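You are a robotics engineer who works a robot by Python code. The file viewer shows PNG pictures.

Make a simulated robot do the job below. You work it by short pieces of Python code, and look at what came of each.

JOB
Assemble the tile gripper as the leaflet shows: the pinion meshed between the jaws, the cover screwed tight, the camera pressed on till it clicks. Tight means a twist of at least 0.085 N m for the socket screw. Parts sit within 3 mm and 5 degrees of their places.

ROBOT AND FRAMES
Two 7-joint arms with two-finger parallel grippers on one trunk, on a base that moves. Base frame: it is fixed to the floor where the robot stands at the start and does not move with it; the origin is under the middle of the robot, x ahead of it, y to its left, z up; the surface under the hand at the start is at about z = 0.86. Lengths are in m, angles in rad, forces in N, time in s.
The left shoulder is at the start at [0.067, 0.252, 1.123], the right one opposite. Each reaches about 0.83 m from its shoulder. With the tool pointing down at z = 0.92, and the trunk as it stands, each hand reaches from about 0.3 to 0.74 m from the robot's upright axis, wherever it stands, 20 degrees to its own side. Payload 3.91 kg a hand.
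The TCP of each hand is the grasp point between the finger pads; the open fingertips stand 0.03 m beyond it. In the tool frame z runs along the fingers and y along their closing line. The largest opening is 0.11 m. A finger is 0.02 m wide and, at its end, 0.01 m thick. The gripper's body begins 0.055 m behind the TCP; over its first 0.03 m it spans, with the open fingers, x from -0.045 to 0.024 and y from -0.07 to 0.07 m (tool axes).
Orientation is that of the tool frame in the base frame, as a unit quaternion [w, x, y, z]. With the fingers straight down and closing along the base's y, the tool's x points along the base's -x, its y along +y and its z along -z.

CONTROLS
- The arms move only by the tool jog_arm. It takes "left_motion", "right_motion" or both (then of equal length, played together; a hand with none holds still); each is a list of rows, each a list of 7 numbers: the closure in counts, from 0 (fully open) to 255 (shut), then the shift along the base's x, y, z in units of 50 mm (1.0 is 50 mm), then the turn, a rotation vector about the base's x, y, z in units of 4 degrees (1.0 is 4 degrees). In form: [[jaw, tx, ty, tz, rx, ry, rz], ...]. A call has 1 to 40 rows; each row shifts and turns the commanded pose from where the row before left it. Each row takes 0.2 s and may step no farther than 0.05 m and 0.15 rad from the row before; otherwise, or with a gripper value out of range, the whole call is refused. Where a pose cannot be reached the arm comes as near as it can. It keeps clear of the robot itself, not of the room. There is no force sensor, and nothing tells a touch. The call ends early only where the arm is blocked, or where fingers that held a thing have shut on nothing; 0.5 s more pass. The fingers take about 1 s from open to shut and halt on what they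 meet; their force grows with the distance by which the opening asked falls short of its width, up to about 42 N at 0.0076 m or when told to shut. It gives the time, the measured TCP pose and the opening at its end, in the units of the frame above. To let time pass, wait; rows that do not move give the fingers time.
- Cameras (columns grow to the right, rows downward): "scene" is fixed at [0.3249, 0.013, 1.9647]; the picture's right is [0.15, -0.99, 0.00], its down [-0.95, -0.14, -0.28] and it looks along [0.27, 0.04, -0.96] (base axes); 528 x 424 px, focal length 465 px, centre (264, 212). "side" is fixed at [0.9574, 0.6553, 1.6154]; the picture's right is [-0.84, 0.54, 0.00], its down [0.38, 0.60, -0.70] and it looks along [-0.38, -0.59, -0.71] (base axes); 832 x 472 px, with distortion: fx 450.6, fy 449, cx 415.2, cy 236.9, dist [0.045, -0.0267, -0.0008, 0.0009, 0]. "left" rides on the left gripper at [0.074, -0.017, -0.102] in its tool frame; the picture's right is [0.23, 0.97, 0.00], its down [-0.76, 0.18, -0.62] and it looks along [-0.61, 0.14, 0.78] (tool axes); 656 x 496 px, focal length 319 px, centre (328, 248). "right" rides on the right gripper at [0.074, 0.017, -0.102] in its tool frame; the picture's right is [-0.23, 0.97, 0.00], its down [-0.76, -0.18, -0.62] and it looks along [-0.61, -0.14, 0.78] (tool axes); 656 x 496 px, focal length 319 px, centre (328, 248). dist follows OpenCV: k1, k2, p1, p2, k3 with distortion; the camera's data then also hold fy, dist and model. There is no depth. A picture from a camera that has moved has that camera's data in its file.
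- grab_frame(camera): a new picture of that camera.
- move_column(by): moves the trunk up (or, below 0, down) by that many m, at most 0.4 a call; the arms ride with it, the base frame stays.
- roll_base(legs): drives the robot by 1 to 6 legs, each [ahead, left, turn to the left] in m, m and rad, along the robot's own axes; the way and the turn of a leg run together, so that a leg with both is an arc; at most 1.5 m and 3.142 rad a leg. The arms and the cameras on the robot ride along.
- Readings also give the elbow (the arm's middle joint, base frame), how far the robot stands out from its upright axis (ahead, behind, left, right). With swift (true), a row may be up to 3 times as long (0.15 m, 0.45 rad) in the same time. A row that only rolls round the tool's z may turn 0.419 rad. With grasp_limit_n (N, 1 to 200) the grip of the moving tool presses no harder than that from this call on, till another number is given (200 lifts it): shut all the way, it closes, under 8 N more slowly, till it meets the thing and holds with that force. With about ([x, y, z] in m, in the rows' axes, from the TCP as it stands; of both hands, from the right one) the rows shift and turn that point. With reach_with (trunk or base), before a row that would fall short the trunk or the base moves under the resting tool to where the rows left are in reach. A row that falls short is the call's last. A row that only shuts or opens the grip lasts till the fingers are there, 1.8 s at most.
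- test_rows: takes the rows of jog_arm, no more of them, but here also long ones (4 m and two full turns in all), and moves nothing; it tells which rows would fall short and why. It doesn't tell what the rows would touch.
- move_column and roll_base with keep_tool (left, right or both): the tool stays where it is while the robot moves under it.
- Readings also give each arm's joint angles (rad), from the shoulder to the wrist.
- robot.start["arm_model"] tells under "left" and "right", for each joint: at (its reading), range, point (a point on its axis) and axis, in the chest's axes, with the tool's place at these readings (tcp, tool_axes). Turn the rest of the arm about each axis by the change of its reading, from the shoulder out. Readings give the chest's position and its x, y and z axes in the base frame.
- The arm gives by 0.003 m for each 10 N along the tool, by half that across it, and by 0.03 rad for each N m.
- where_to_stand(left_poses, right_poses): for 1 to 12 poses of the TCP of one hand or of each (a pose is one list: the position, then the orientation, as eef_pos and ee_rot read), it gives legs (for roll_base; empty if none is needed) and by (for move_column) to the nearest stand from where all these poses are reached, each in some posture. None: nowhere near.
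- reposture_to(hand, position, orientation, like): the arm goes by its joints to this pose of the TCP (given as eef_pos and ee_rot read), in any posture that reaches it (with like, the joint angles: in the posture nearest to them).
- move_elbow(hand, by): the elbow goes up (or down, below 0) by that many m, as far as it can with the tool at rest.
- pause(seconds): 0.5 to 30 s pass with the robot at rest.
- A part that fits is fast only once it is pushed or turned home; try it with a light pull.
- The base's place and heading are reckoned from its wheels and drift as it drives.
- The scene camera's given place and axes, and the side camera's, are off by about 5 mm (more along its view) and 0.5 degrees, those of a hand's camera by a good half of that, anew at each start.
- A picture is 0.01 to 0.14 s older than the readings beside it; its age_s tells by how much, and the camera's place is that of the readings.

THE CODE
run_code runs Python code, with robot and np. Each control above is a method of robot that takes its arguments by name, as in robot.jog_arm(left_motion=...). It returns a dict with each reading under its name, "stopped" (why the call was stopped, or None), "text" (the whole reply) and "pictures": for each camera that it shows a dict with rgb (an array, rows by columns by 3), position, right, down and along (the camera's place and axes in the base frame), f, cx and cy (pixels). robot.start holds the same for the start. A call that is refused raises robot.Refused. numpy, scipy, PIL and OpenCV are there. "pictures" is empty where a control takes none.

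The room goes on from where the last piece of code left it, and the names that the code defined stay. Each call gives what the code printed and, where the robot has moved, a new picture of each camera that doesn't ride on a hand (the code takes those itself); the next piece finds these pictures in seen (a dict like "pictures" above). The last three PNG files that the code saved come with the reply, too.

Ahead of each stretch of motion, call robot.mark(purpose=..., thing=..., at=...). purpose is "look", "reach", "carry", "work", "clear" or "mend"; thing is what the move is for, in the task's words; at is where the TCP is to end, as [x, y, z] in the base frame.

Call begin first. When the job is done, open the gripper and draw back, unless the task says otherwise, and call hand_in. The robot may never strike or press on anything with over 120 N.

Request:
begin()

```text
The code runs in /workdir/runs/start0.
t: 0.0
left_eef_pos: [0.355, 0.0859, 1.1999]
left_ee_rot: [0.0, 0.0, 1.0, 0.0]
left_gripper_width: 0.1102
left_joint angles: [2.529, 0.45, -1.243, 1.88, 2.169, -1.904, 1.604]
left_elbow: [0.3392, 0.3711, 1.2715]
right_eef_pos: [0.3913, -0.1846, 1.1765]
right_ee_rot: [0.0, 0.0, 1.0, 0.0]
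right_gripper_width: 0.1102
right_joint angles: [2.421, 0.721, -1.223, 1.948, -1.061, 1.986, -1.756]
right_elbow: [0.3142, -0.4528, 1.2292]
trunk travel left (down, up): [-0.387, 0.127]
robot x, y, heading: [0.0012, -0.0003, 0.002]
stands out: [0.436, 0.296, 0.44, 0.523]
chest position: [0.0484, -0.0007, 1.133]
chest axes: [[0.8834, 0.0, -0.4686], [0.0, 1.0, 0.0], [0.4686, 0.0, 0.8834]]
at 0 s; pictures: scene, side
```

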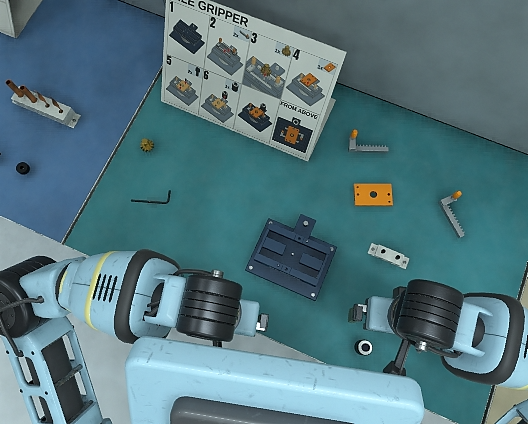

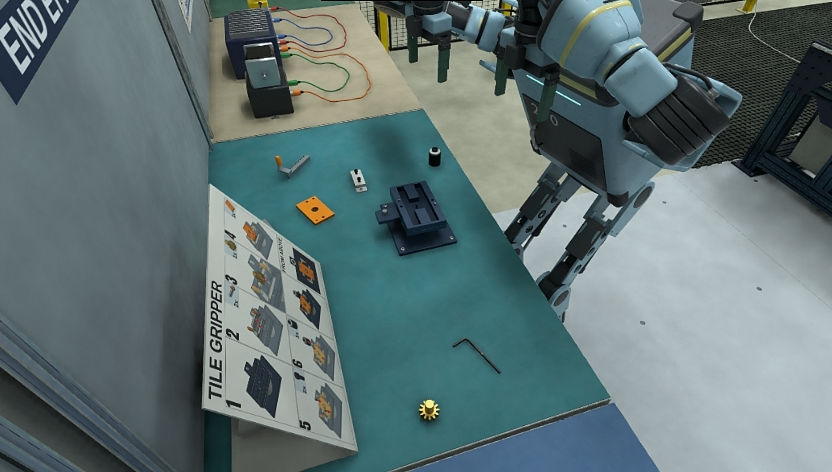

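```python
import cv2, json
from PIL import Image
print(robot.start.keys())
print(robot.start['arm_model'])
P={}
for c in ['scene','side','left','right']:
    r=robot.grab_frame(camera=c)
    P[c]=r['pictures'][c]
    print(c,{k:v for k,v in P[c].items() if k!='rgb'})
    Image.fromarray(P[c]['rgb']).save(f'{c}0.png')
def crop(p,x0,y0,x1,y1,s,name):
    im=p['rgb'] if isinstance(p,dict) else p
    c=cv2.resize(im[y0:y1,x0:x1],None,fx=s,fy=s,interpolation=cv2.INTER_CUBIC)
    Image.fromarray(c).save(name)
crop(P['scene'],150,0,360,170,6,'leaf.png')
```

```text
dict_keys(['stopped', 'text', 't', 'left_eef_pos', 'left_ee_rot', 'left_gripper_width', 'left_joint angles', 'left_elbow', 'right_eef_pos', 'right_ee_rot', 'right_gripper_width', 'right_joint angles', 'right_elbow', 'trunk travel left (down, up)', 'robot x, y, heading', 'stands out', 'chest position', 'chest axes', 'pictures', 'arm_model'])
{'left': {'at': [2.52916, 0.45082, -1.24267, 1.8792, 2.16962, -1.90503, 1.60466], 'range': [[-1.15192, 2.96706], [-0.40143, 2.56563], [-2.56563, 2.56563], [0.03491, 2.51327], [-2.86234, 2.86234], [-2.00713, 2.00713], [-3.00197, 3.00197]], 'point': [[0.02, 0.182, 0.0], [0.02, 0.252, 0.0], [0.0717, 0.2955, 0.0735], [0.1914, 0.3714, 0.2608], [0.188, 0.2833, 0.3136], [0.1499, 0.0861, 0.3709], [0.1757, 0.0861, 0.3224]], 'axis': [[0.0, -1.0, 0.0], [-0.8183, 0.0, 0.5748], [-0.5174, -0.4357, -0.7365], [0.8553, -0.2901, -0.4293], [0.1824, 0.9441, -0.2745], [-0.8827, 0.0342, -0.4688], [-0.4691, 0.0, 0.8832]], 'slides': [False, False, False, False, False, False, False], 'tcp': [0.239, 0.0861, 0.2031], 'tool_axes': [[-0.8832, 0.0004, -0.4691], [0.0003, 1.0, 0.0002], [0.4691, 0.0, -0.8832]]}, 'right': {'at': [2.4213, 0.72134, -1.22348, 1.94761, -1.06203, 1.98549, -1.75632], 'range': [[-1.15192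, 2.96706], [-0.40143, 2.56563], [-2.56563, 2.56563], [0.03491, 2.51327], [-2.86234, 2.86234], [-2.00713, 2.00713], [-3.00197, 3.00197]], 'point': [[0.02, -0.182, 0.0], [0.02, -0.252, 0.0], [0.0695, -0.3179, 0.0563], [0.1895, -0.4506, 0.2086], [0.2011, -0.3728, 0.2747], [0.1929, -0.1849, 0.3656], [0.2187, -0.1849, 0.317]], 'axis': [[0.0, -1.0, 0.0], [0.7516, 0.0, -0.6597], [0.4954, -0.6604, 0.5644], [-0.8549, -0.2556, 0.4514], [-0.0393, 0.8996, 0.435], [-0.8682, 0.1848, -0.4605], [0.4686, -0.0002, -0.8834]], 'slides': [False, False, False, False, False, False, False], 'tcp': [0.282, -0.1849, 0.1977], 'tool_axes': [[-0.8834, 0.0003, -0.4686], [0.0004, 1.0, -0.0001], [0.4686, -0.0002, -0.8834]]}}
scene {'position': array([0.3249, 0.013 , 1.9647]), 'right': array([ 0.1487, -0.9889,  0.    ]), 'down': array([-0.9504, -0.1429, -0.2763]), 'along': array([ 0.2732,  0.0411, -0.9611]), 'f': 465.3, 'cx': 264.0, 'cy': 212.0, 'age_s': 0.081}
side {'position': array([0.9574, 0.6553, 1.6154]), 'right': array([-0.841,  0.541,  0.   ]), 'down': array([ 0.3842,  0.5973, -0.704 ]), 'along': array([-0.3809, -0.5921, -0.7102]), 'f': 450.6, 'cx': 415.2, 'cy': 236.9, 'fy': 449.0, 'dist': array([ 0.045 , -0.0267, -0.0008,  0.0009,  0.    ]), 'model': 'radial', 'age_s': 0.089}
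left {'position': array([0.282 , 0.069 , 1.3022]), 'right': array([-0.2265,  0.974 , -0.002 ]), 'down': array([0.7611, 0.1783, 0.6236]), 'along': array([ 0.6078,  0.1397, -0.7817]), 'f': 319.2, 'cx': 328.0, 'cy': 248.0, 'age_s': 0.038}
right {'position': array([ 0.3158, -0.1678,  1.278 ]), 'right': array([2.276e-01, 9.738e-01, 4.000e-04]), 'down': array([ 0.7623, -0.1784,  0.6222]), 'along': array([ 0.6059, -0.1414, -0.7828]), 'f': 319.2, 'cx': 328.0, 'cy': 248.0, 'age_s': 0.034}
at 0 s; pictures: left0.png, right0.png, leaf.png
```

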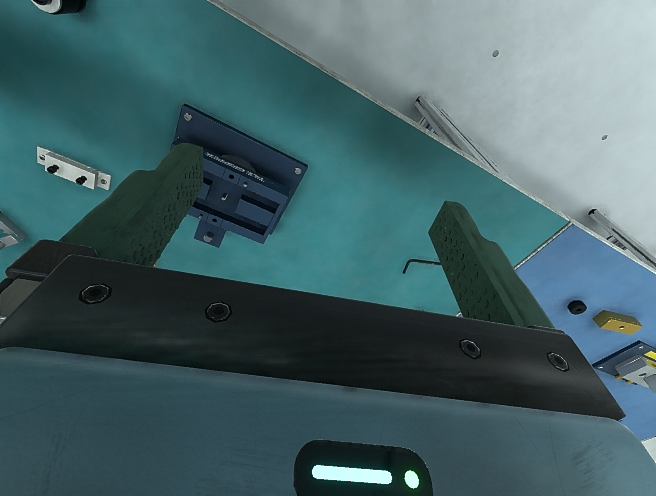

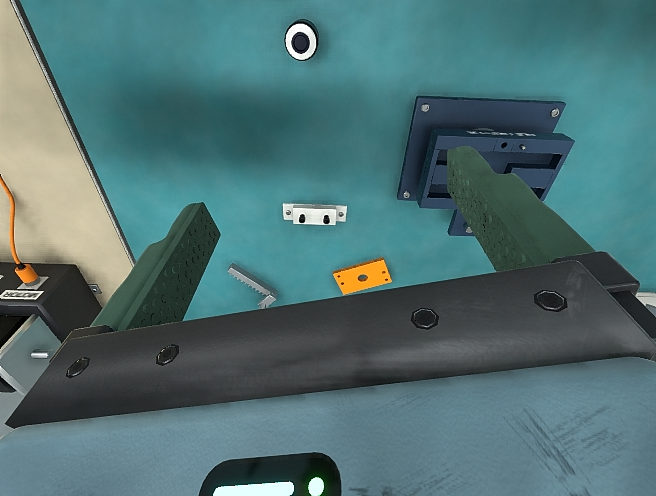

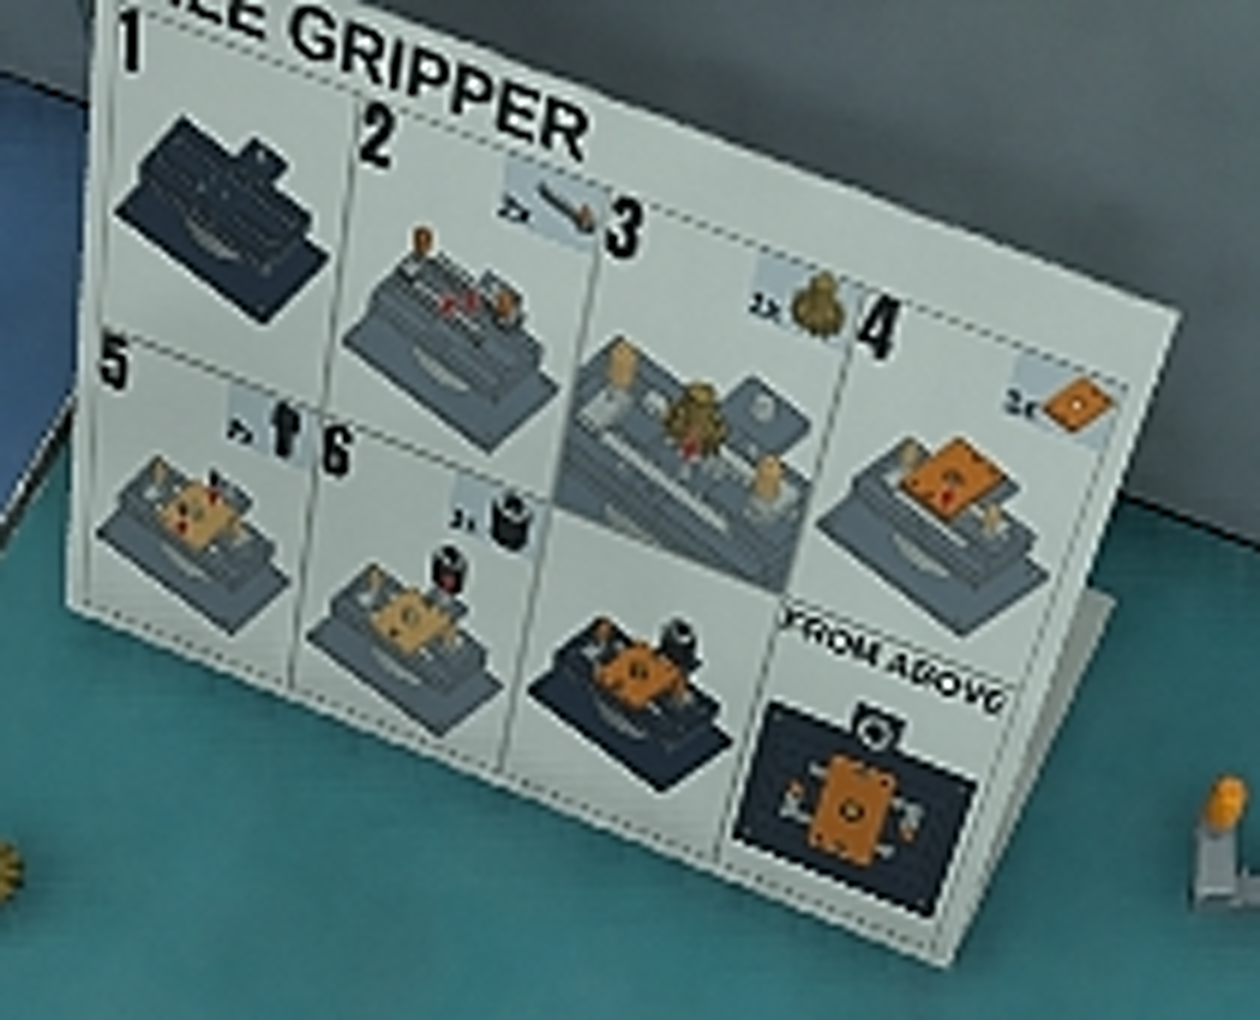

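```python
def grab(c,n=8):
    ims=[]
    for i in range(n):
        r=robot.grab_frame(camera=c); p=r['pictures'][c]; ims.append(p['rgb'].astype(np.float32))
    p=dict(p); p['rgb']=np.clip(np.mean(ims,0)+.5,0,255).astype(np.uint8); p['f32']=np.mean(ims,0)
    p['r']={k:v for k,v in r.items() if k not in('pictures','text')}
    return p
for c in ['scene','side','left','right']:
    P[c]=grab(c,12)
P0=dict(P)
print(P['scene']['r'])
crop(P['scene'],235,115,485,365,5,'a.png')
crop(P['side'],260,130,480,270,6,'b.png')
# rectified leaflet from side
src=np.float32([[202,408],[210,184],[322,263],[357,452]])
dst=np.float32([[0,0],[1400,0],[1400,950],[0,950]])
H=cv2.getPerspectiveTransform(src,dst)
Image.fromarray(cv2.warpPerspective(P['side']['rgb'],H,(1400,950),flags=cv2.INTER_CUBIC)).save('c.png')
```

```text
{'stopped': None, 'taken': ''}
at 0 s; pictures: a.png, b.png, c.png
```

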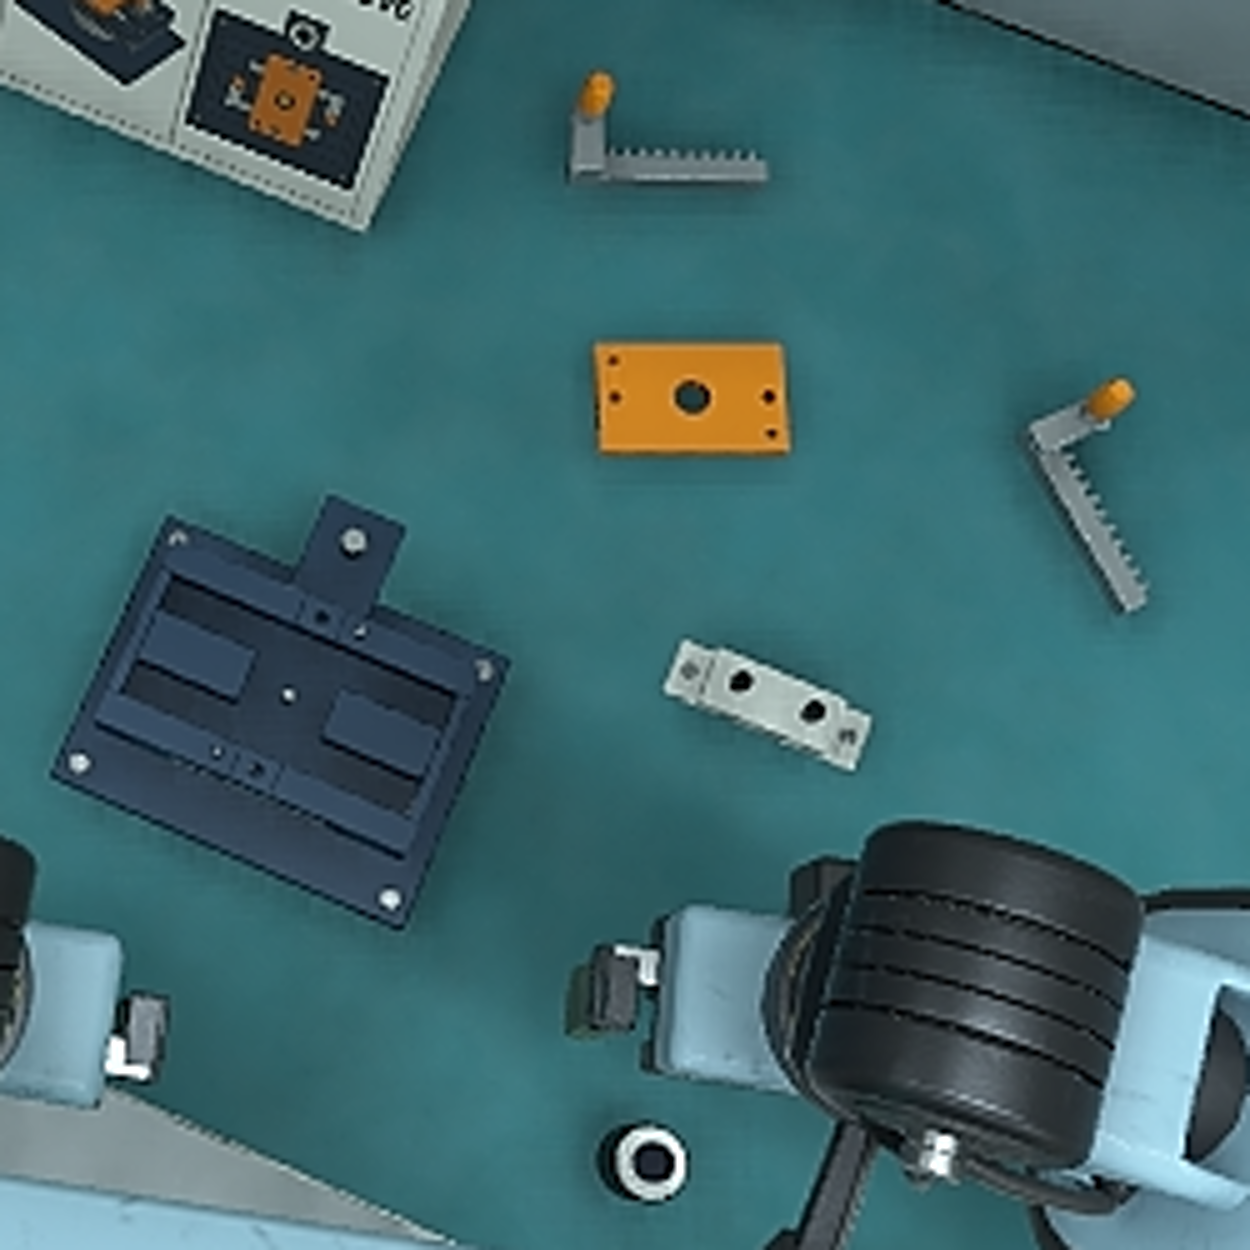

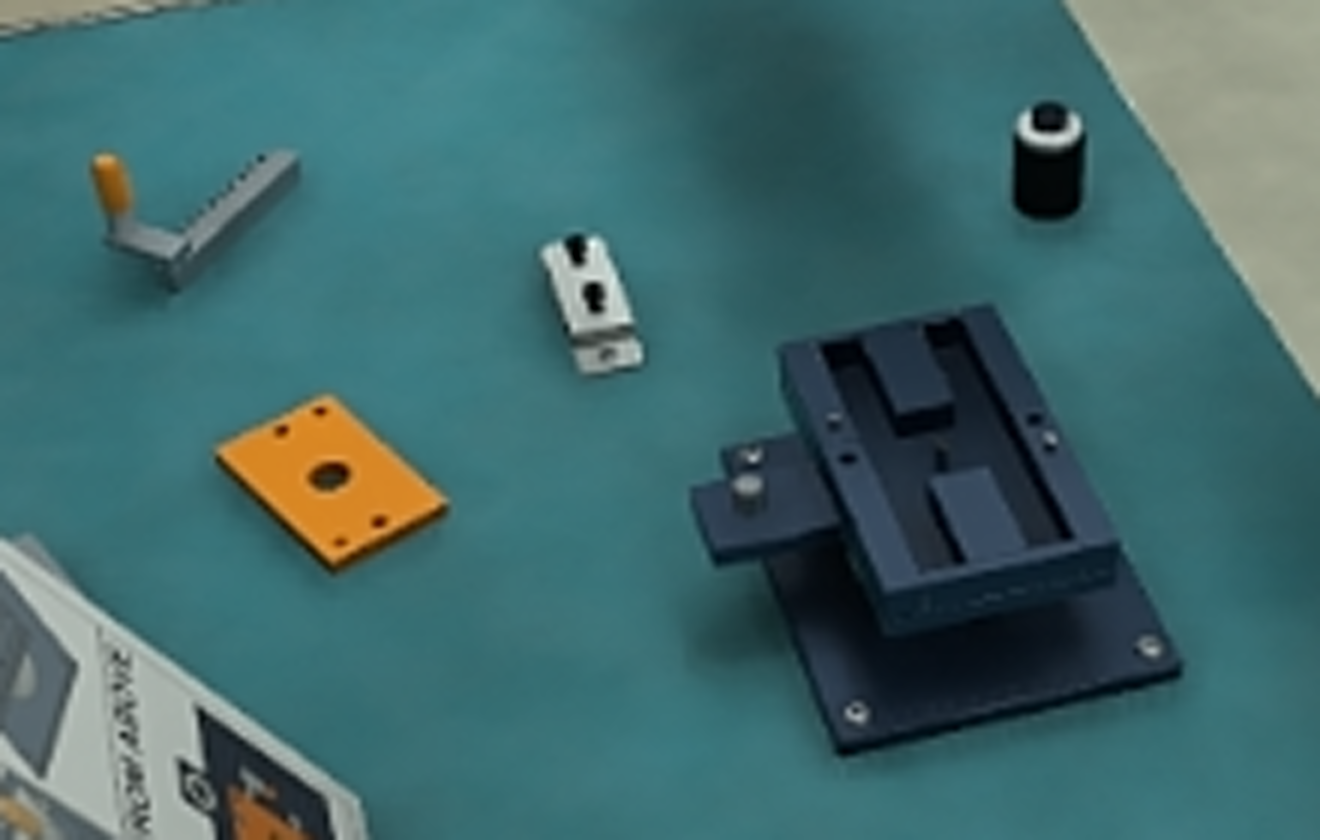

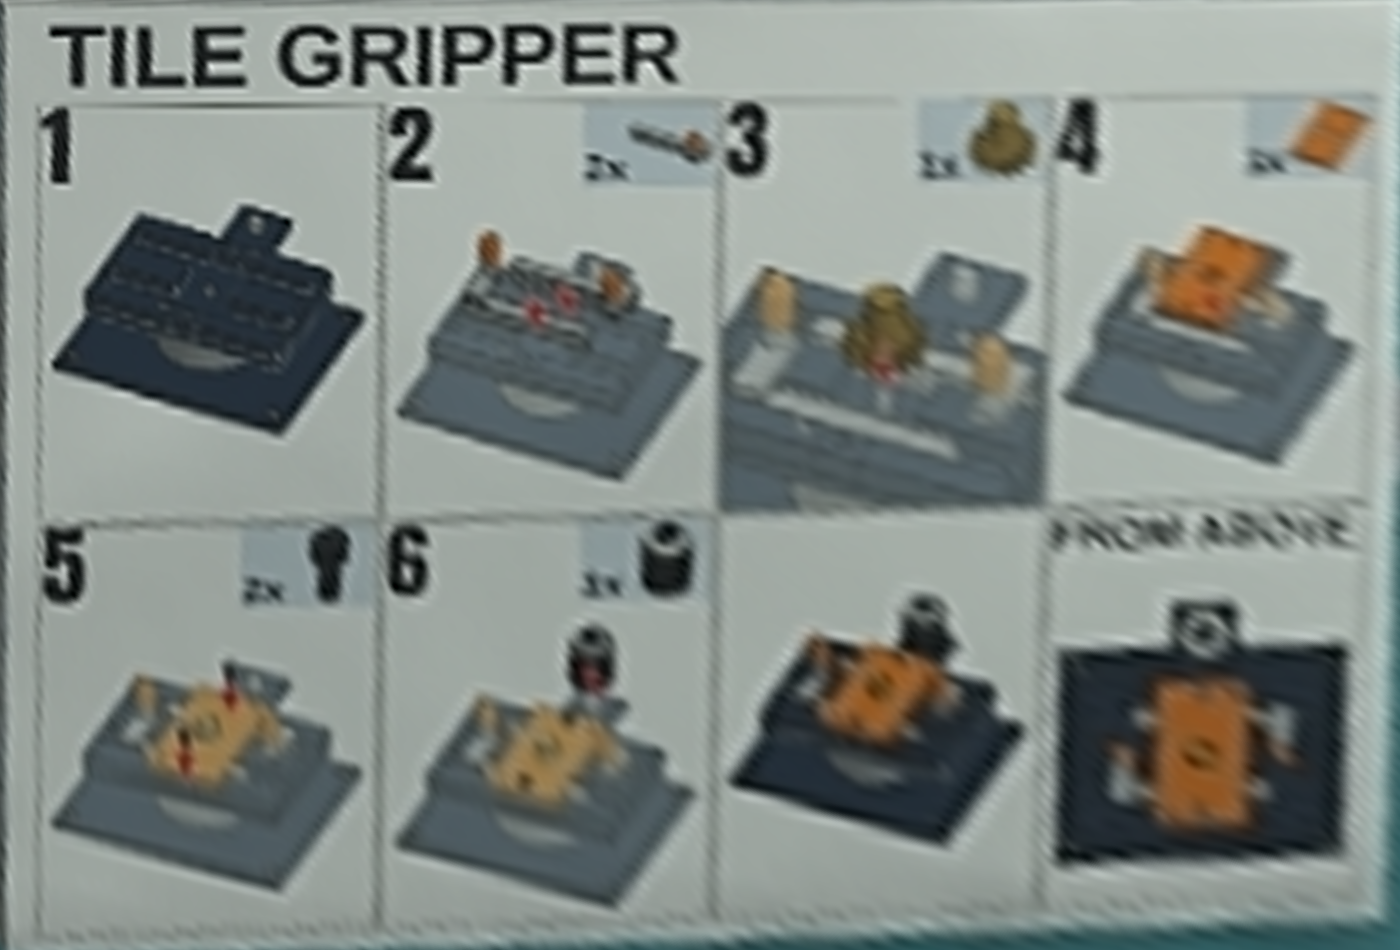

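```python
def ray(p,u,v):
    fy=p.get('fy',p['f'])
    x=(u-p['cx'])/p['f']; y=(v-p['cy'])/fy
    if 'dist' in p and p['dist'] is not None:
        K=np.array([[p['f'],0,p['cx']],[0,fy,p['cy']],[0,0,1]])
        x,y=cv2.undistortPoints(np.array([[[u,v]]],float),K,np.array(p['dist'],float))[0,0]
    d=np.array(p['along'])+x*np.array(p['right'])+y*np.array(p['down'])
    return np.array(p['position']),d/np.linalg.norm(d)
def onz(p,u,v,z):
    o,d=ray(p,u,v); return o+d*(z-o[2])/d[2]
def proj(p,X):
    X=np.atleast_2d(X)-np.array(p['position'])
    z=X@np.array(p['along']); x=X@np.array(p['right'])/z; y=X@np.array(p['down'])/z
    if 'dist' in p and p['dist'] is not None:
        k1,k2,p1,p2,k3=p['dist']; r2=x*x+y*y; k=1+k1*r2+k2*r2**2+k3*r2**3
        x,y=x*k+2*p1*x*y+p2*(r2+2*x*x), y*k+p1*(r2+2*y*y)+2*p2*x*y
    return np.stack([p['cx']+p['f']*x,p['cy']+p.get('fy',p['f'])*y],-1)
def tri(obs):
    A=np.zeros((3,3));b=np.zeros(3)
    for p,u,v in obs:
        o,d=ray(p,u,v);M=np.eye(3)-np.outer(d,d);A+=M;b+=M@o
    X=np.linalg.solve(A,b)
    return X,[np.round(proj(p,X)[0]-[u,v],2) for p,u,v in obs]
def gcrop(p,x0,y0,x1,y1,s,name,step=10,gain=1.0,gam=1.0,pts=None):
    im=p['f32'] if 'f32' in p else p['rgb'].astype(np.float32)
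    im=np.clip(255*(np.clip(im*gain,0,255)/255)**gam,0,255)
    c=np.clip(cv2.resize(im[y0:y1,x0:x1],None,fx=s,fy=s,interpolation=cv2.INTER_CUBIC),0,255).astype(np.uint8).copy()
    for x in range((x0//step+1)*step,x1,step):
        X=int((x-x0+.5)*s); cv2.line(c,(X,0),(X,8),(255,255,0),1); cv2.putText(c,str(x),(X-12,20),0,.4,(255,255,0),1)
    for y in range((y0//step+1)*step,y1,step):
        Y=int((y-y0+.5)*s); cv2.line(c,(0,Y),(8,Y),(255,255,0),1); cv2.putText(c,str(y),(10,Y+4),0,.4,(255,255,0),1)
    if pts is not None:
        for u,v in pts:
            cv2.drawMarker(c,(int(round((u-x0+.5)*s-.5)),int(round((v-y0+.5)*s-.5))),(255,0,0),cv2.MARKER_CROSS,9,1)
    Image.fromarray(c).save(name)
gcrop(P['left'],160,95,320,255,7,'a.png',gam=.7)
gcrop(P['right'],210,80,590,320,4,'b.png',step=20,gam=.8)
src=np.float32([[164,-20],[347,52],[308,161],[161,100]])
H=cv2.getPerspectiveTransform(src,dst)
Image.fromarray(cv2.warpPerspective(P['scene']['rgb'],H,(1400,950),flags=cv2.INTER_CUBIC)).save('c.png')
```

```text
at 0 s; pictures: a.png, b.png, c.png
```

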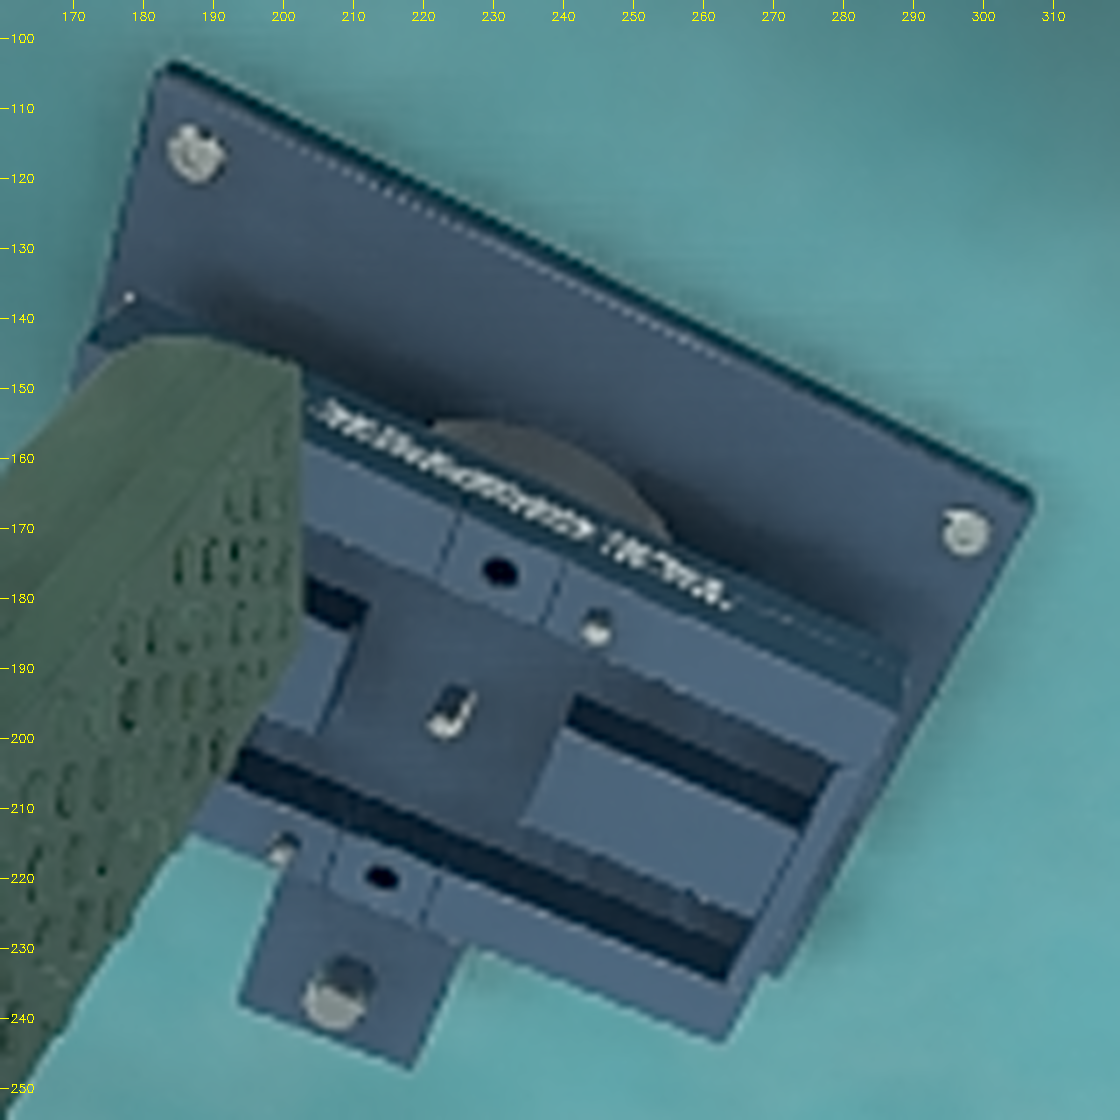

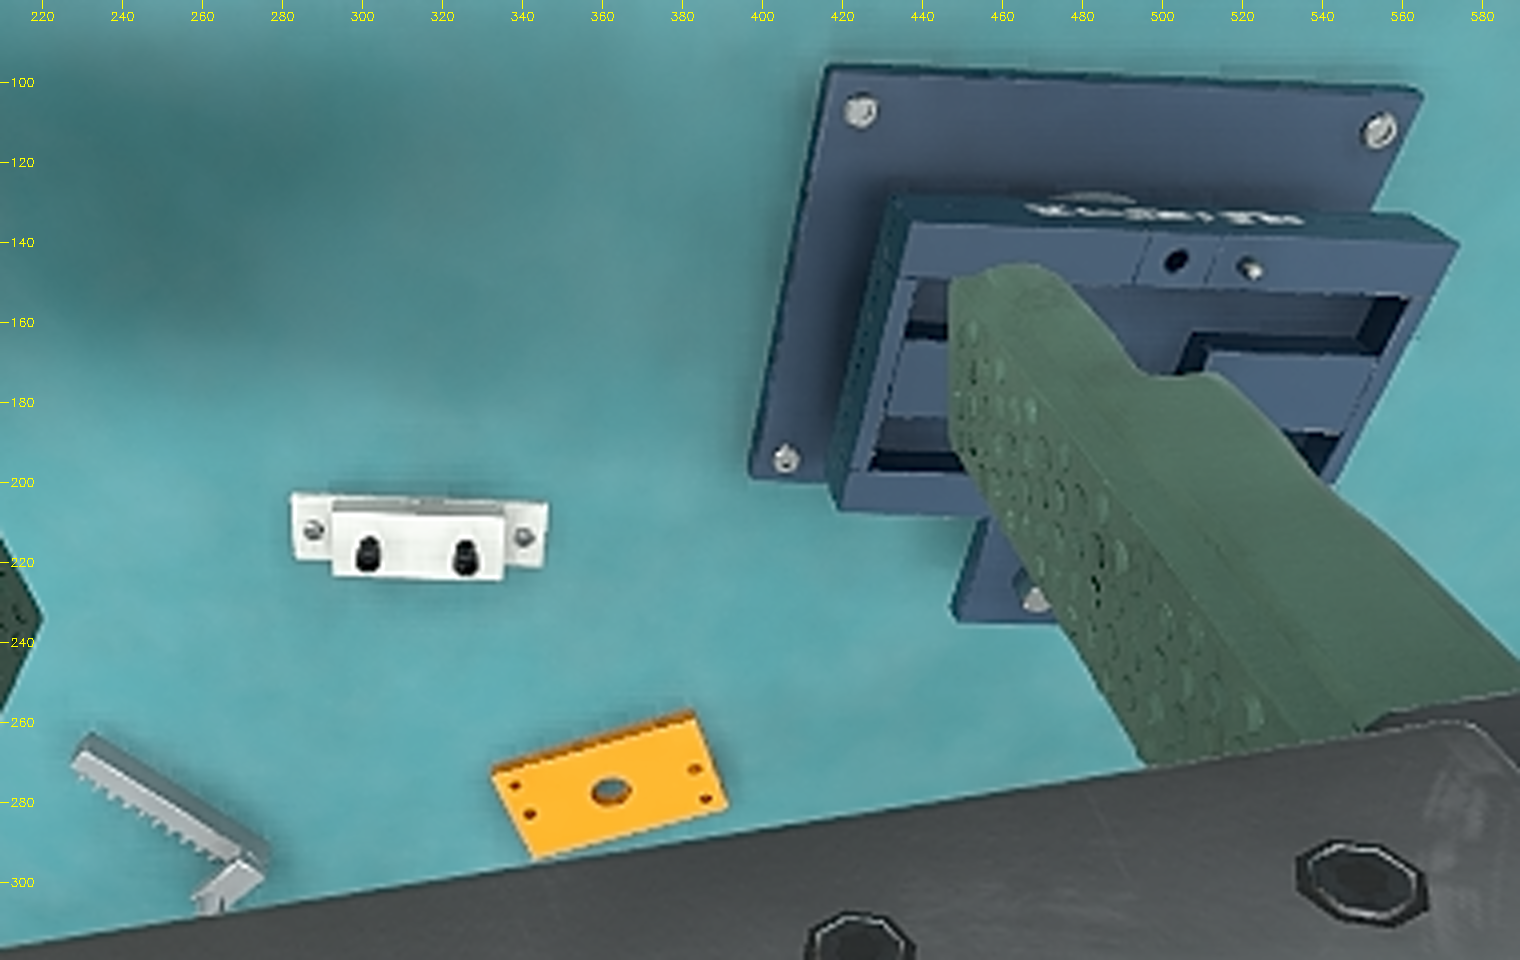

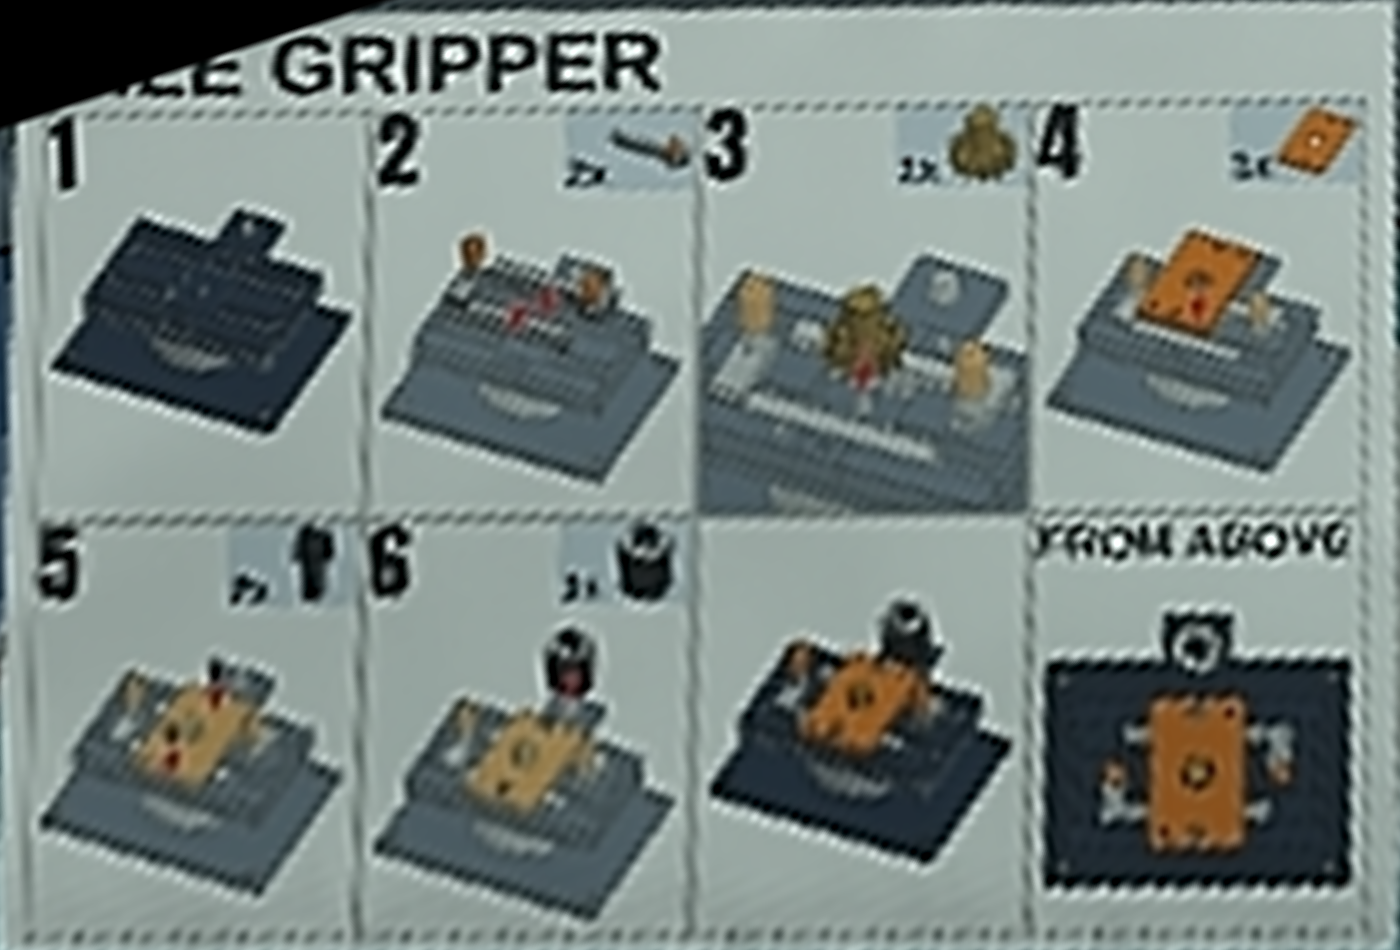

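```python
print({k:v for k,v in robot.start.items() if k not in('pictures','arm_model','text')})
from scipy.spatial.transform import Rotation as Rot
from scipy.optimize import least_squares
def uv(X,Y,x0,y0,s): return (x0+(X+.5)/s-.5, y0+(Y+.5)/s-.5)
PICS={'scene0':P0['scene'],'side0':P0['side'],'left0':P0['left'],'right0':P0['right']}
for k in PICS: PICS[k]['cam']=k[:-1]
OBS=[]
def add(pid,x0,y0,s,**pts):
    global OBS
    for n,(X,Y) in pts.items():
        OBS=[o for o in OBS if not(o[0]==pid and o[1]==n)]
        OBS.append((pid,n,*uv(X,Y,x0,y0,s)))
add('left0',160,95,7,bNR=(196,155),bNL=(965,532),hN=(499,572),hF=(381,877),dN=(597,632),dF=(281,853),pin=(443,725),peg=(332,1006),tNL=(897,716),tFL=(723,1043),tabR=(238,1003),tabL=(413,1070))
add('right0',210,80,4,bNR=(860,110),bNL=(1380,131),bFR=(786,459),hN=(1176,261),dN=(1253,271),tNR=(912,222),tNL=(1459,243),tFR=(838,510),tabR=(957,622),
    cvNR=(492,774),cvNL=(692,720),cvFL=(728,806),cvFR=(535,860),cdR=(515,786),chR=(530,814),chL=(695,769),cdL=(706,799),cc=(611,792),s1=(466,562),s2=(368,559),hsL=(524,537),hsR=(314,530))
add('scene0',235,115,5,bFL=(178,539),bFR=(485,669),bNL=(79,763),bNR=(390,898),hF=(322,617),hN=(257,769),pin=(288,694),dF=(360,631),dN=(217,751),peg=(353,540),
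    cvFL=(596,345),cvFR=(780,345),cvNR=(790,450),cvNL=(600,450),cdL=(613,360),chL=(615,397),chR=(769,397),cdR=(772,434),cc=(692,397),s1=(741,681),s2=(813,711),hsL=(690,670),hsR=(847,737),tabL=(331,494),tabR=(407,526))
add('side0',260,130,6,bFL=(856,713),bNL=(1149,647),bFR=(751,455),hF=(848,458),hN=(1035,418),peg=(747,485),tFL=(883,597),tNL=(1118,541),tNR=(990,304),tFR=(780,345),
    cvFR=(216,455),cvNR=(327,394),cvNL=(449,504),cvFL=(334,568),cdR=(320,412),chR=(282,431),chL=(379,522),cdL=(341,542),cc=(329,475),s1=(594,292),s2=(575,243),hsL=(607,354),tabR=(691,487),tabL=(713,552))
def corr(p,c):
    # c: 6 numbers in camera axes (shift, rotvec)
    A=np.stack([p['right'],p['down'],p['along']],1)
    U,_,Vt=np.linalg.svd(A);A=U@Vt
    B=A@Rot.from_rotvec(c[3:6]).as_matrix()
    q=dict(p);q['position']=np.array(p['position'])+A@c[:3];q['right'],q['down'],q['along']=B.T
    return q
CAMS=['scene','side','left','right']
CAL={c:np.zeros(6) for c in CAMS}
LM={}
def ba(verbose=True):
    names=sorted({o[1] for o in OBS if sum(q[1]==o[1] for q in OBS)>1})
    X0=[tri([(corr(PICS[o[0]],CAL[PICS[o[0]]['cam']]),o[2],o[3]) for o in OBS if o[1]==n])[0] for n in names]
    pids=sorted({o[0] for o in OBS})
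    def res(x):
        r=[]
        C={c:x[6*i:6*i+6] for i,c in enumerate(CAMS)}
        X=x[24:].reshape(-1,3)
        for c in CAMS:
            k=1 if c in('scene','side') else .55
            r+=list(C[c]/(k*np.array([.004,.004,.007,.007,.007,.007])))
        for pid in pids:
            oo=[o for o in OBS if o[0]==pid and o[1] in names]
            q=corr(PICS[pid],C[PICS[pid]['cam']])
            r+=list((proj(q,X[[names.index(o[1]) for o in oo]])-np.array([o[2:4] for o in oo])).ravel()/.35)
        return np.array(r)
    s=least_squares(res,np.r_[np.concatenate([CAL[c] for c in CAMS]),np.ravel(X0)],loss='soft_l1',x_scale=.001)
    for i,c in enumerate(CAMS): CAL[c]=s.x[6*i:6*i+6]
    for n,X in zip(names,s.x[24:].reshape(-1,3)): LM[n]=X
    if verbose:
        print('rms px',np.sqrt(np.mean(s.fun[24:]**2))*.35)
        for c in CAMS: print(c,np.round(CAL[c]*1000,1))
        for n in names: print(n,np.round(LM[n]*1000,1))
ba()
```

```text
{'stopped': None, 't': 0.0, 'left_eef_pos': [0.355, 0.0859, 1.1999], 'left_ee_rot': [0.0, 0.0, 1.0, 0.0], 'left_gripper_width': 0.1102, 'left_joint angles': [2.529, 0.45, -1.243, 1.88, 2.169, -1.904, 1.604], 'left_elbow': [0.3392, 0.3711, 1.2715], 'right_eef_pos': [0.3913, -0.1846, 1.1765], 'right_ee_rot': [0.0, 0.0, 1.0, 0.0], 'right_gripper_width': 0.1102, 'right_joint angles': [2.421, 0.721, -1.223, 1.948, -1.061, 1.986, -1.756], 'right_elbow': [0.3142, -0.4528, 1.2292], 'trunk travel left (down, up)': [-0.387, 0.127], 'robot x, y, heading': [0.0012, -0.0003, 0.002], 'stands out': [0.436, 0.296, 0.44, 0.523], 'chest position': [0.0484, -0.0007, 1.133], 'chest axes': [[0.8834, 0.0, -0.4686], [0.0, 1.0, 0.0], [0.4686, 0.0, 0.8834]]}
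rms px 0.14905460674970142
scene [ 0.1  2.   0.4 -5.8 -2.1  2.7]
side [-2.4 -2.2 -1.3  1.3 -2.6  5. ]
left [ 1.2  0.1 -1.  -0.9  2.2 -1.2]
right [-0.2  0.   3.5  1.3 -2.4 -2.7]
bFL [603.6  41.8 869.4]
bFR [ 561.5 -111.6  868. ]
bNL [488.8  72.7 868.5]
bNR [446.9 -80.6 868.9]
cc [ 713.9 -199.7  864.4]
cdL [ 727.1 -159.   864.8]
cdR [ 700.5 -240.2  864.5]
chL [ 708.5 -161.8  864.3]
chR [ 719.2 -237.3  864.3]
cvFL [ 735.1 -149.8  862.5]
cvFR [ 748.3 -240.7  863.6]
cvNL [ 680.2 -158.5  863.4]
cvNR [ 693.  -249.3  863.8]
dF [556.8 -47.6 931.6]
dN [494.1   9.4 930.7]
hF [561.9 -29.8 926.3]
hN [488.5  -9.6 926.5]
hsL [ 576.9 -210.6  861.4]
hsR [ 555.3 -287.3  862.1]
peg [600.7 -40.3 922.9]
pin [524.9 -19.1 924. ]
s1 [ 570.9 -231.5  880. ]
s2 [ 561.4 -266.4  880.6]
tFL [590.5  41.6 924.1]
tFR [ 548.7 -104.9  926. ]
tNL [501.4  65.9 925.8]
tNR [461.6 -80.3 925.4]
tabL [624.8 -26.5 910.9]
tabR [614.2 -64.  911.3]
at 0 s; pictures: none, as the robot has not moved
```

```python
def C(pid): 
    p=PICS[pid]; return corr(p,CAL[p['cam']])
def ortho(p,c,ang,w,h,res,name=None,gam=.8,gain=1.,tick=10,pts=None):
    # view from above at height c[2]; picture up = direction ang (deg), picture right = ang-90. w,h in mm; res px/mm
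    a=np.radians(ang); up=np.array([np.cos(a),np.sin(a),0]); rt=np.array([np.sin(a),-np.cos(a),0])
    W,Hh=int(w*res),int(h*res)
    xs=(np.arange(W)-W/2)/res/1000; ys=-(np.arange(Hh)-Hh/2)/res/1000
    X=np.array(c)+xs[None,:,None]*rt+ys[:,None,None]*up
    m=proj(p,X.reshape(-1,3)).reshape(Hh,W,2).astype(np.float32)
    im=p['f32'] if 'f32' in p else p['rgb'].astype(np.float32)
    im=255*(np.clip(im*gain,0,255)/255)**gam
    o=np.clip(cv2.remap(im.astype(np.float32),m[...,0],m[...,1],cv2.INTER_CUBIC),0,255).astype(np.uint8).copy()
    for t in range(-int(w/2//tick)*tick,int(w/2)+1,tick):
        X_=int(W/2+t*res); cv2.line(o,(X_,0),(X_,8),(255,255,0),1); cv2.putText(o,str(t),(X_-10,20),0,.4,(255,255,0),1)
    for t in range(-int(h/2//tick)*tick,int(h/2)+1,tick):
        Y_=int(Hh/2-t*res); cv2.line(o,(0,Y_),(8,Y_),(255,255,0),1); cv2.putText(o,str(t),(10,Y_+4),0,.4,(255,255,0),1)
    if pts is not None:
        for x,y in pts: cv2.drawMarker(o,(int(round(W/2+x*res)),int(round(Hh/2-y*res))),(255,0,0),cv2.MARKER_CROSS,9,1)
    if name: Image.fromarray(o).save(name)
    return o
def save(ims,name,ax=1): Image.fromarray(np.concatenate(ims,ax)).save(name)
HC=np.array([.5252,-.0195,.926]);HA=-15.25
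save([np.concatenate([ortho(C(k),HC,HA,180,120,4,gam=.6) for k in ks],1) for ks in (['scene0','side0'],['left0','right0'])],'a.png',0)
gcrop(P0['scene'],335,120,480,245,8,'b.png')
gcrop(P0['side'],405,325,515,435,8,'c.png')
```

```text
at 0 s; pictures: a.png, b.png, c.png
```

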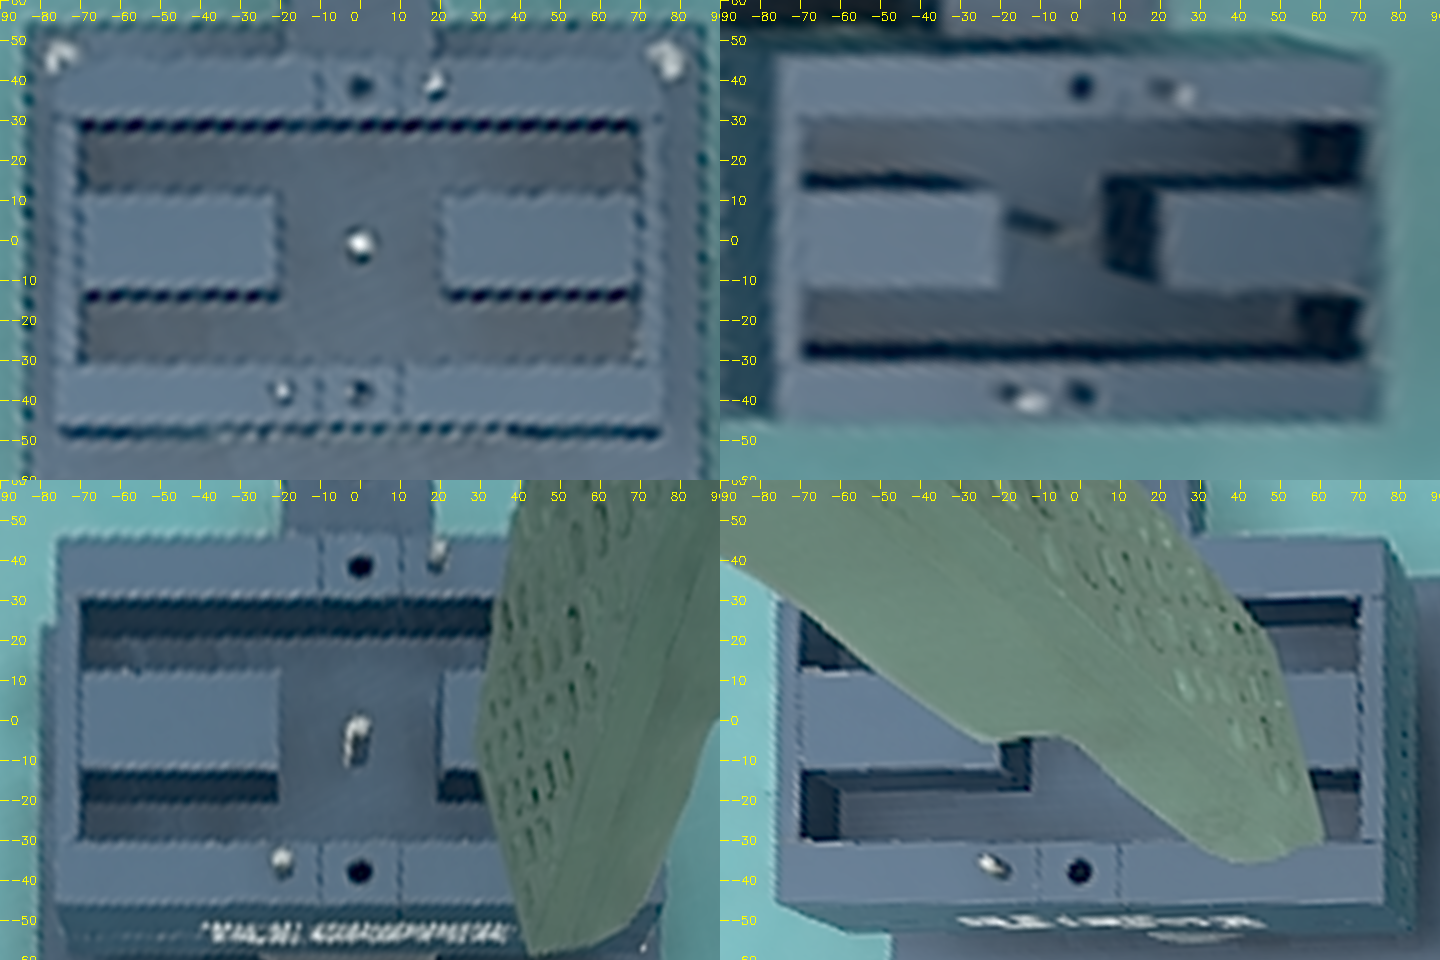

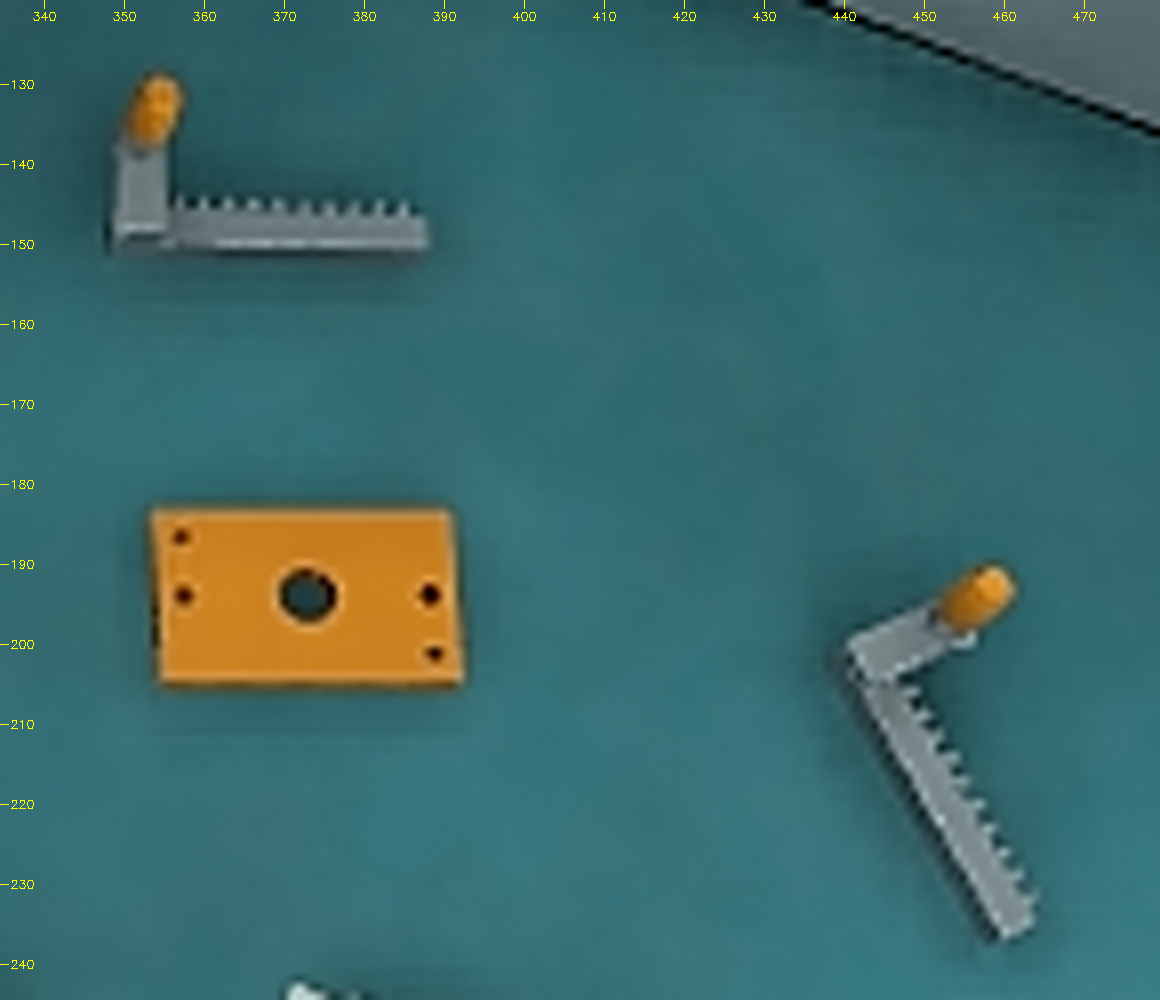

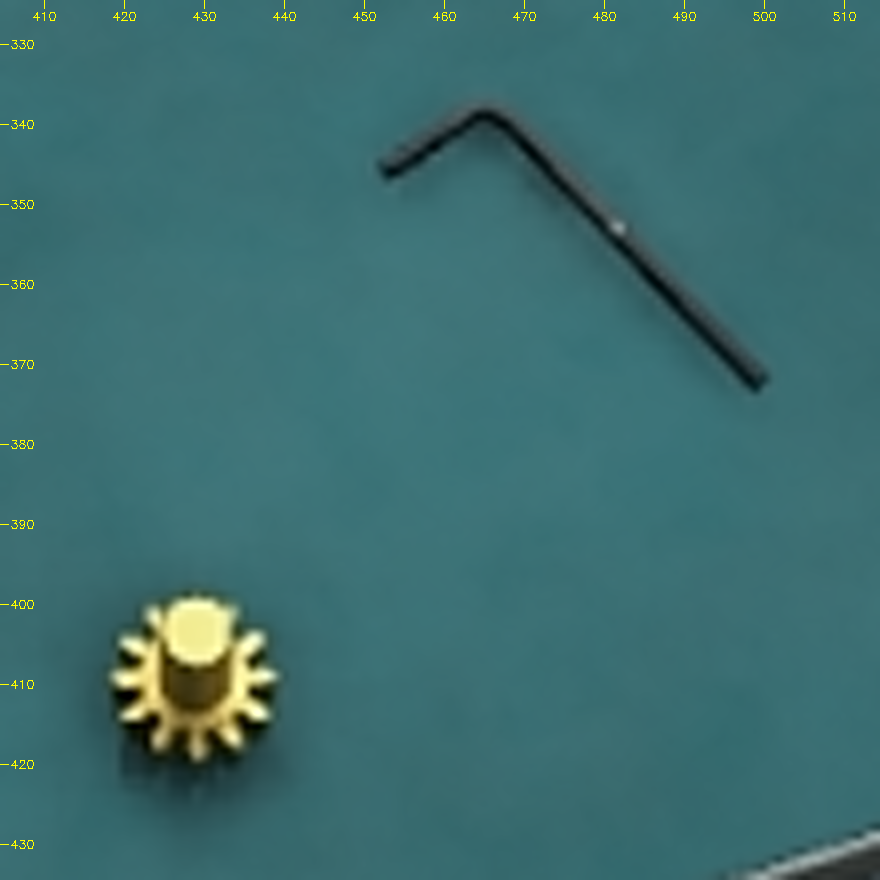

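```python
gcrop(P0['scene'],122,130,182,212,10,'a.png')
S,D,R0,L0=C('scene0'),C('side0'),C('right0'),C('left0')
print('rackB tip',tri([(S,*uv(993,585,335,120,8)),(D,*uv(106,161,260,130,6))]))
print('cam top',tri([(S,*uv(655,1162,235,115,5)),(D,*uv(1049,112,260,130,6))]))
print('cam ring',tri([(S,*uv(652,1162,235,115,5)),(D,*uv(1049,127,260,130,6)),(R0,301,42)]))
print('rackB end',tri([(S,*uv(1017,930,335,120,8)),(D,*uv(288,150,260,130,6)),(R0,*uv(78,758,210,80,4))]))
print('rackB arm corner',tri([(S,*uv(847,643,335,120,8)),(D,*uv(172,258,260,130,6)),(R0,*uv(264,877,210,80,4))]))
for z in (.872,):
    A0=onz(S,*uv(112,232,335,120,8),z);A1=onz(S,*uv(429,234,335,120,8),z)
    B0=onz(S,*uv(858,640,335,120,8),z);B1=onz(S,*uv(1019,933,335,120,8),z)
    for a,b in((A0,A1),(B0,B1)): print(a,b,np.linalg.norm(b-a),np.degrees(np.arctan2(*(b-a)[[1,0]])))
angA=np.degrees(np.arctan2(*(A1-A0)[[1,0]]));angB=np.degrees(np.arctan2(*(B1-B0)[[1,0]]))
save([np.concatenate([ortho(S,(A0+A1)/2,angA+90,130,100,5),ortho(S,(B0+B1)/2,angB+90,130,100,5)],1),np.concatenate([ortho(D,(B0+B1)/2,angB+90,130,100,5),ortho(R0,(B0+B1)/2,angB+90,130,100,5)],1)],'b.png',0)
gcrop(P0['right'],275,10,335,70,10,'c.png')
```

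```text
rackB tip (array([ 0.72758509, -0.38906714,  0.91697242]), [array([-0.09,  0.1 ]), array([-0.11, -0.04])])
cam top (array([ 0.34642736, -0.20488302,  0.90619512]), [array([-0.07,  0.07]), array([-0.08, -0.02])])
cam ring (array([ 0.34675175, -0.20455643,  0.89847674]), [array([-0.34, -0.14]), array([-0.18, -0.07]), array([-0.49, -0.52])])
rackB end (array([ 0.63686155, -0.4176778 ,  0.87137409]), [array([-0.  ,  0.09]), array([0.07, 0.12]), array([-0.09,  0.27])])
rackB arm corner (array([ 0.71733589, -0.36047535,  0.87802055]), [array([-0.18,  0.14]), array([-0.31, -0.2 ]), array([ 0.1 , -0.23])])
[ 0.82277878 -0.1267892   0.872     ] [ 0.83669153 -0.22607384  0.872     ] 0.10025469787310544 -82.02309221410219
[ 0.72139755 -0.36624462  0.872     ] [ 0.63606176 -0.41805398  0.872     ] 0.09983189297249376 -148.73707941980496
at 0 s; pictures: a.png, b.png, c.png
```

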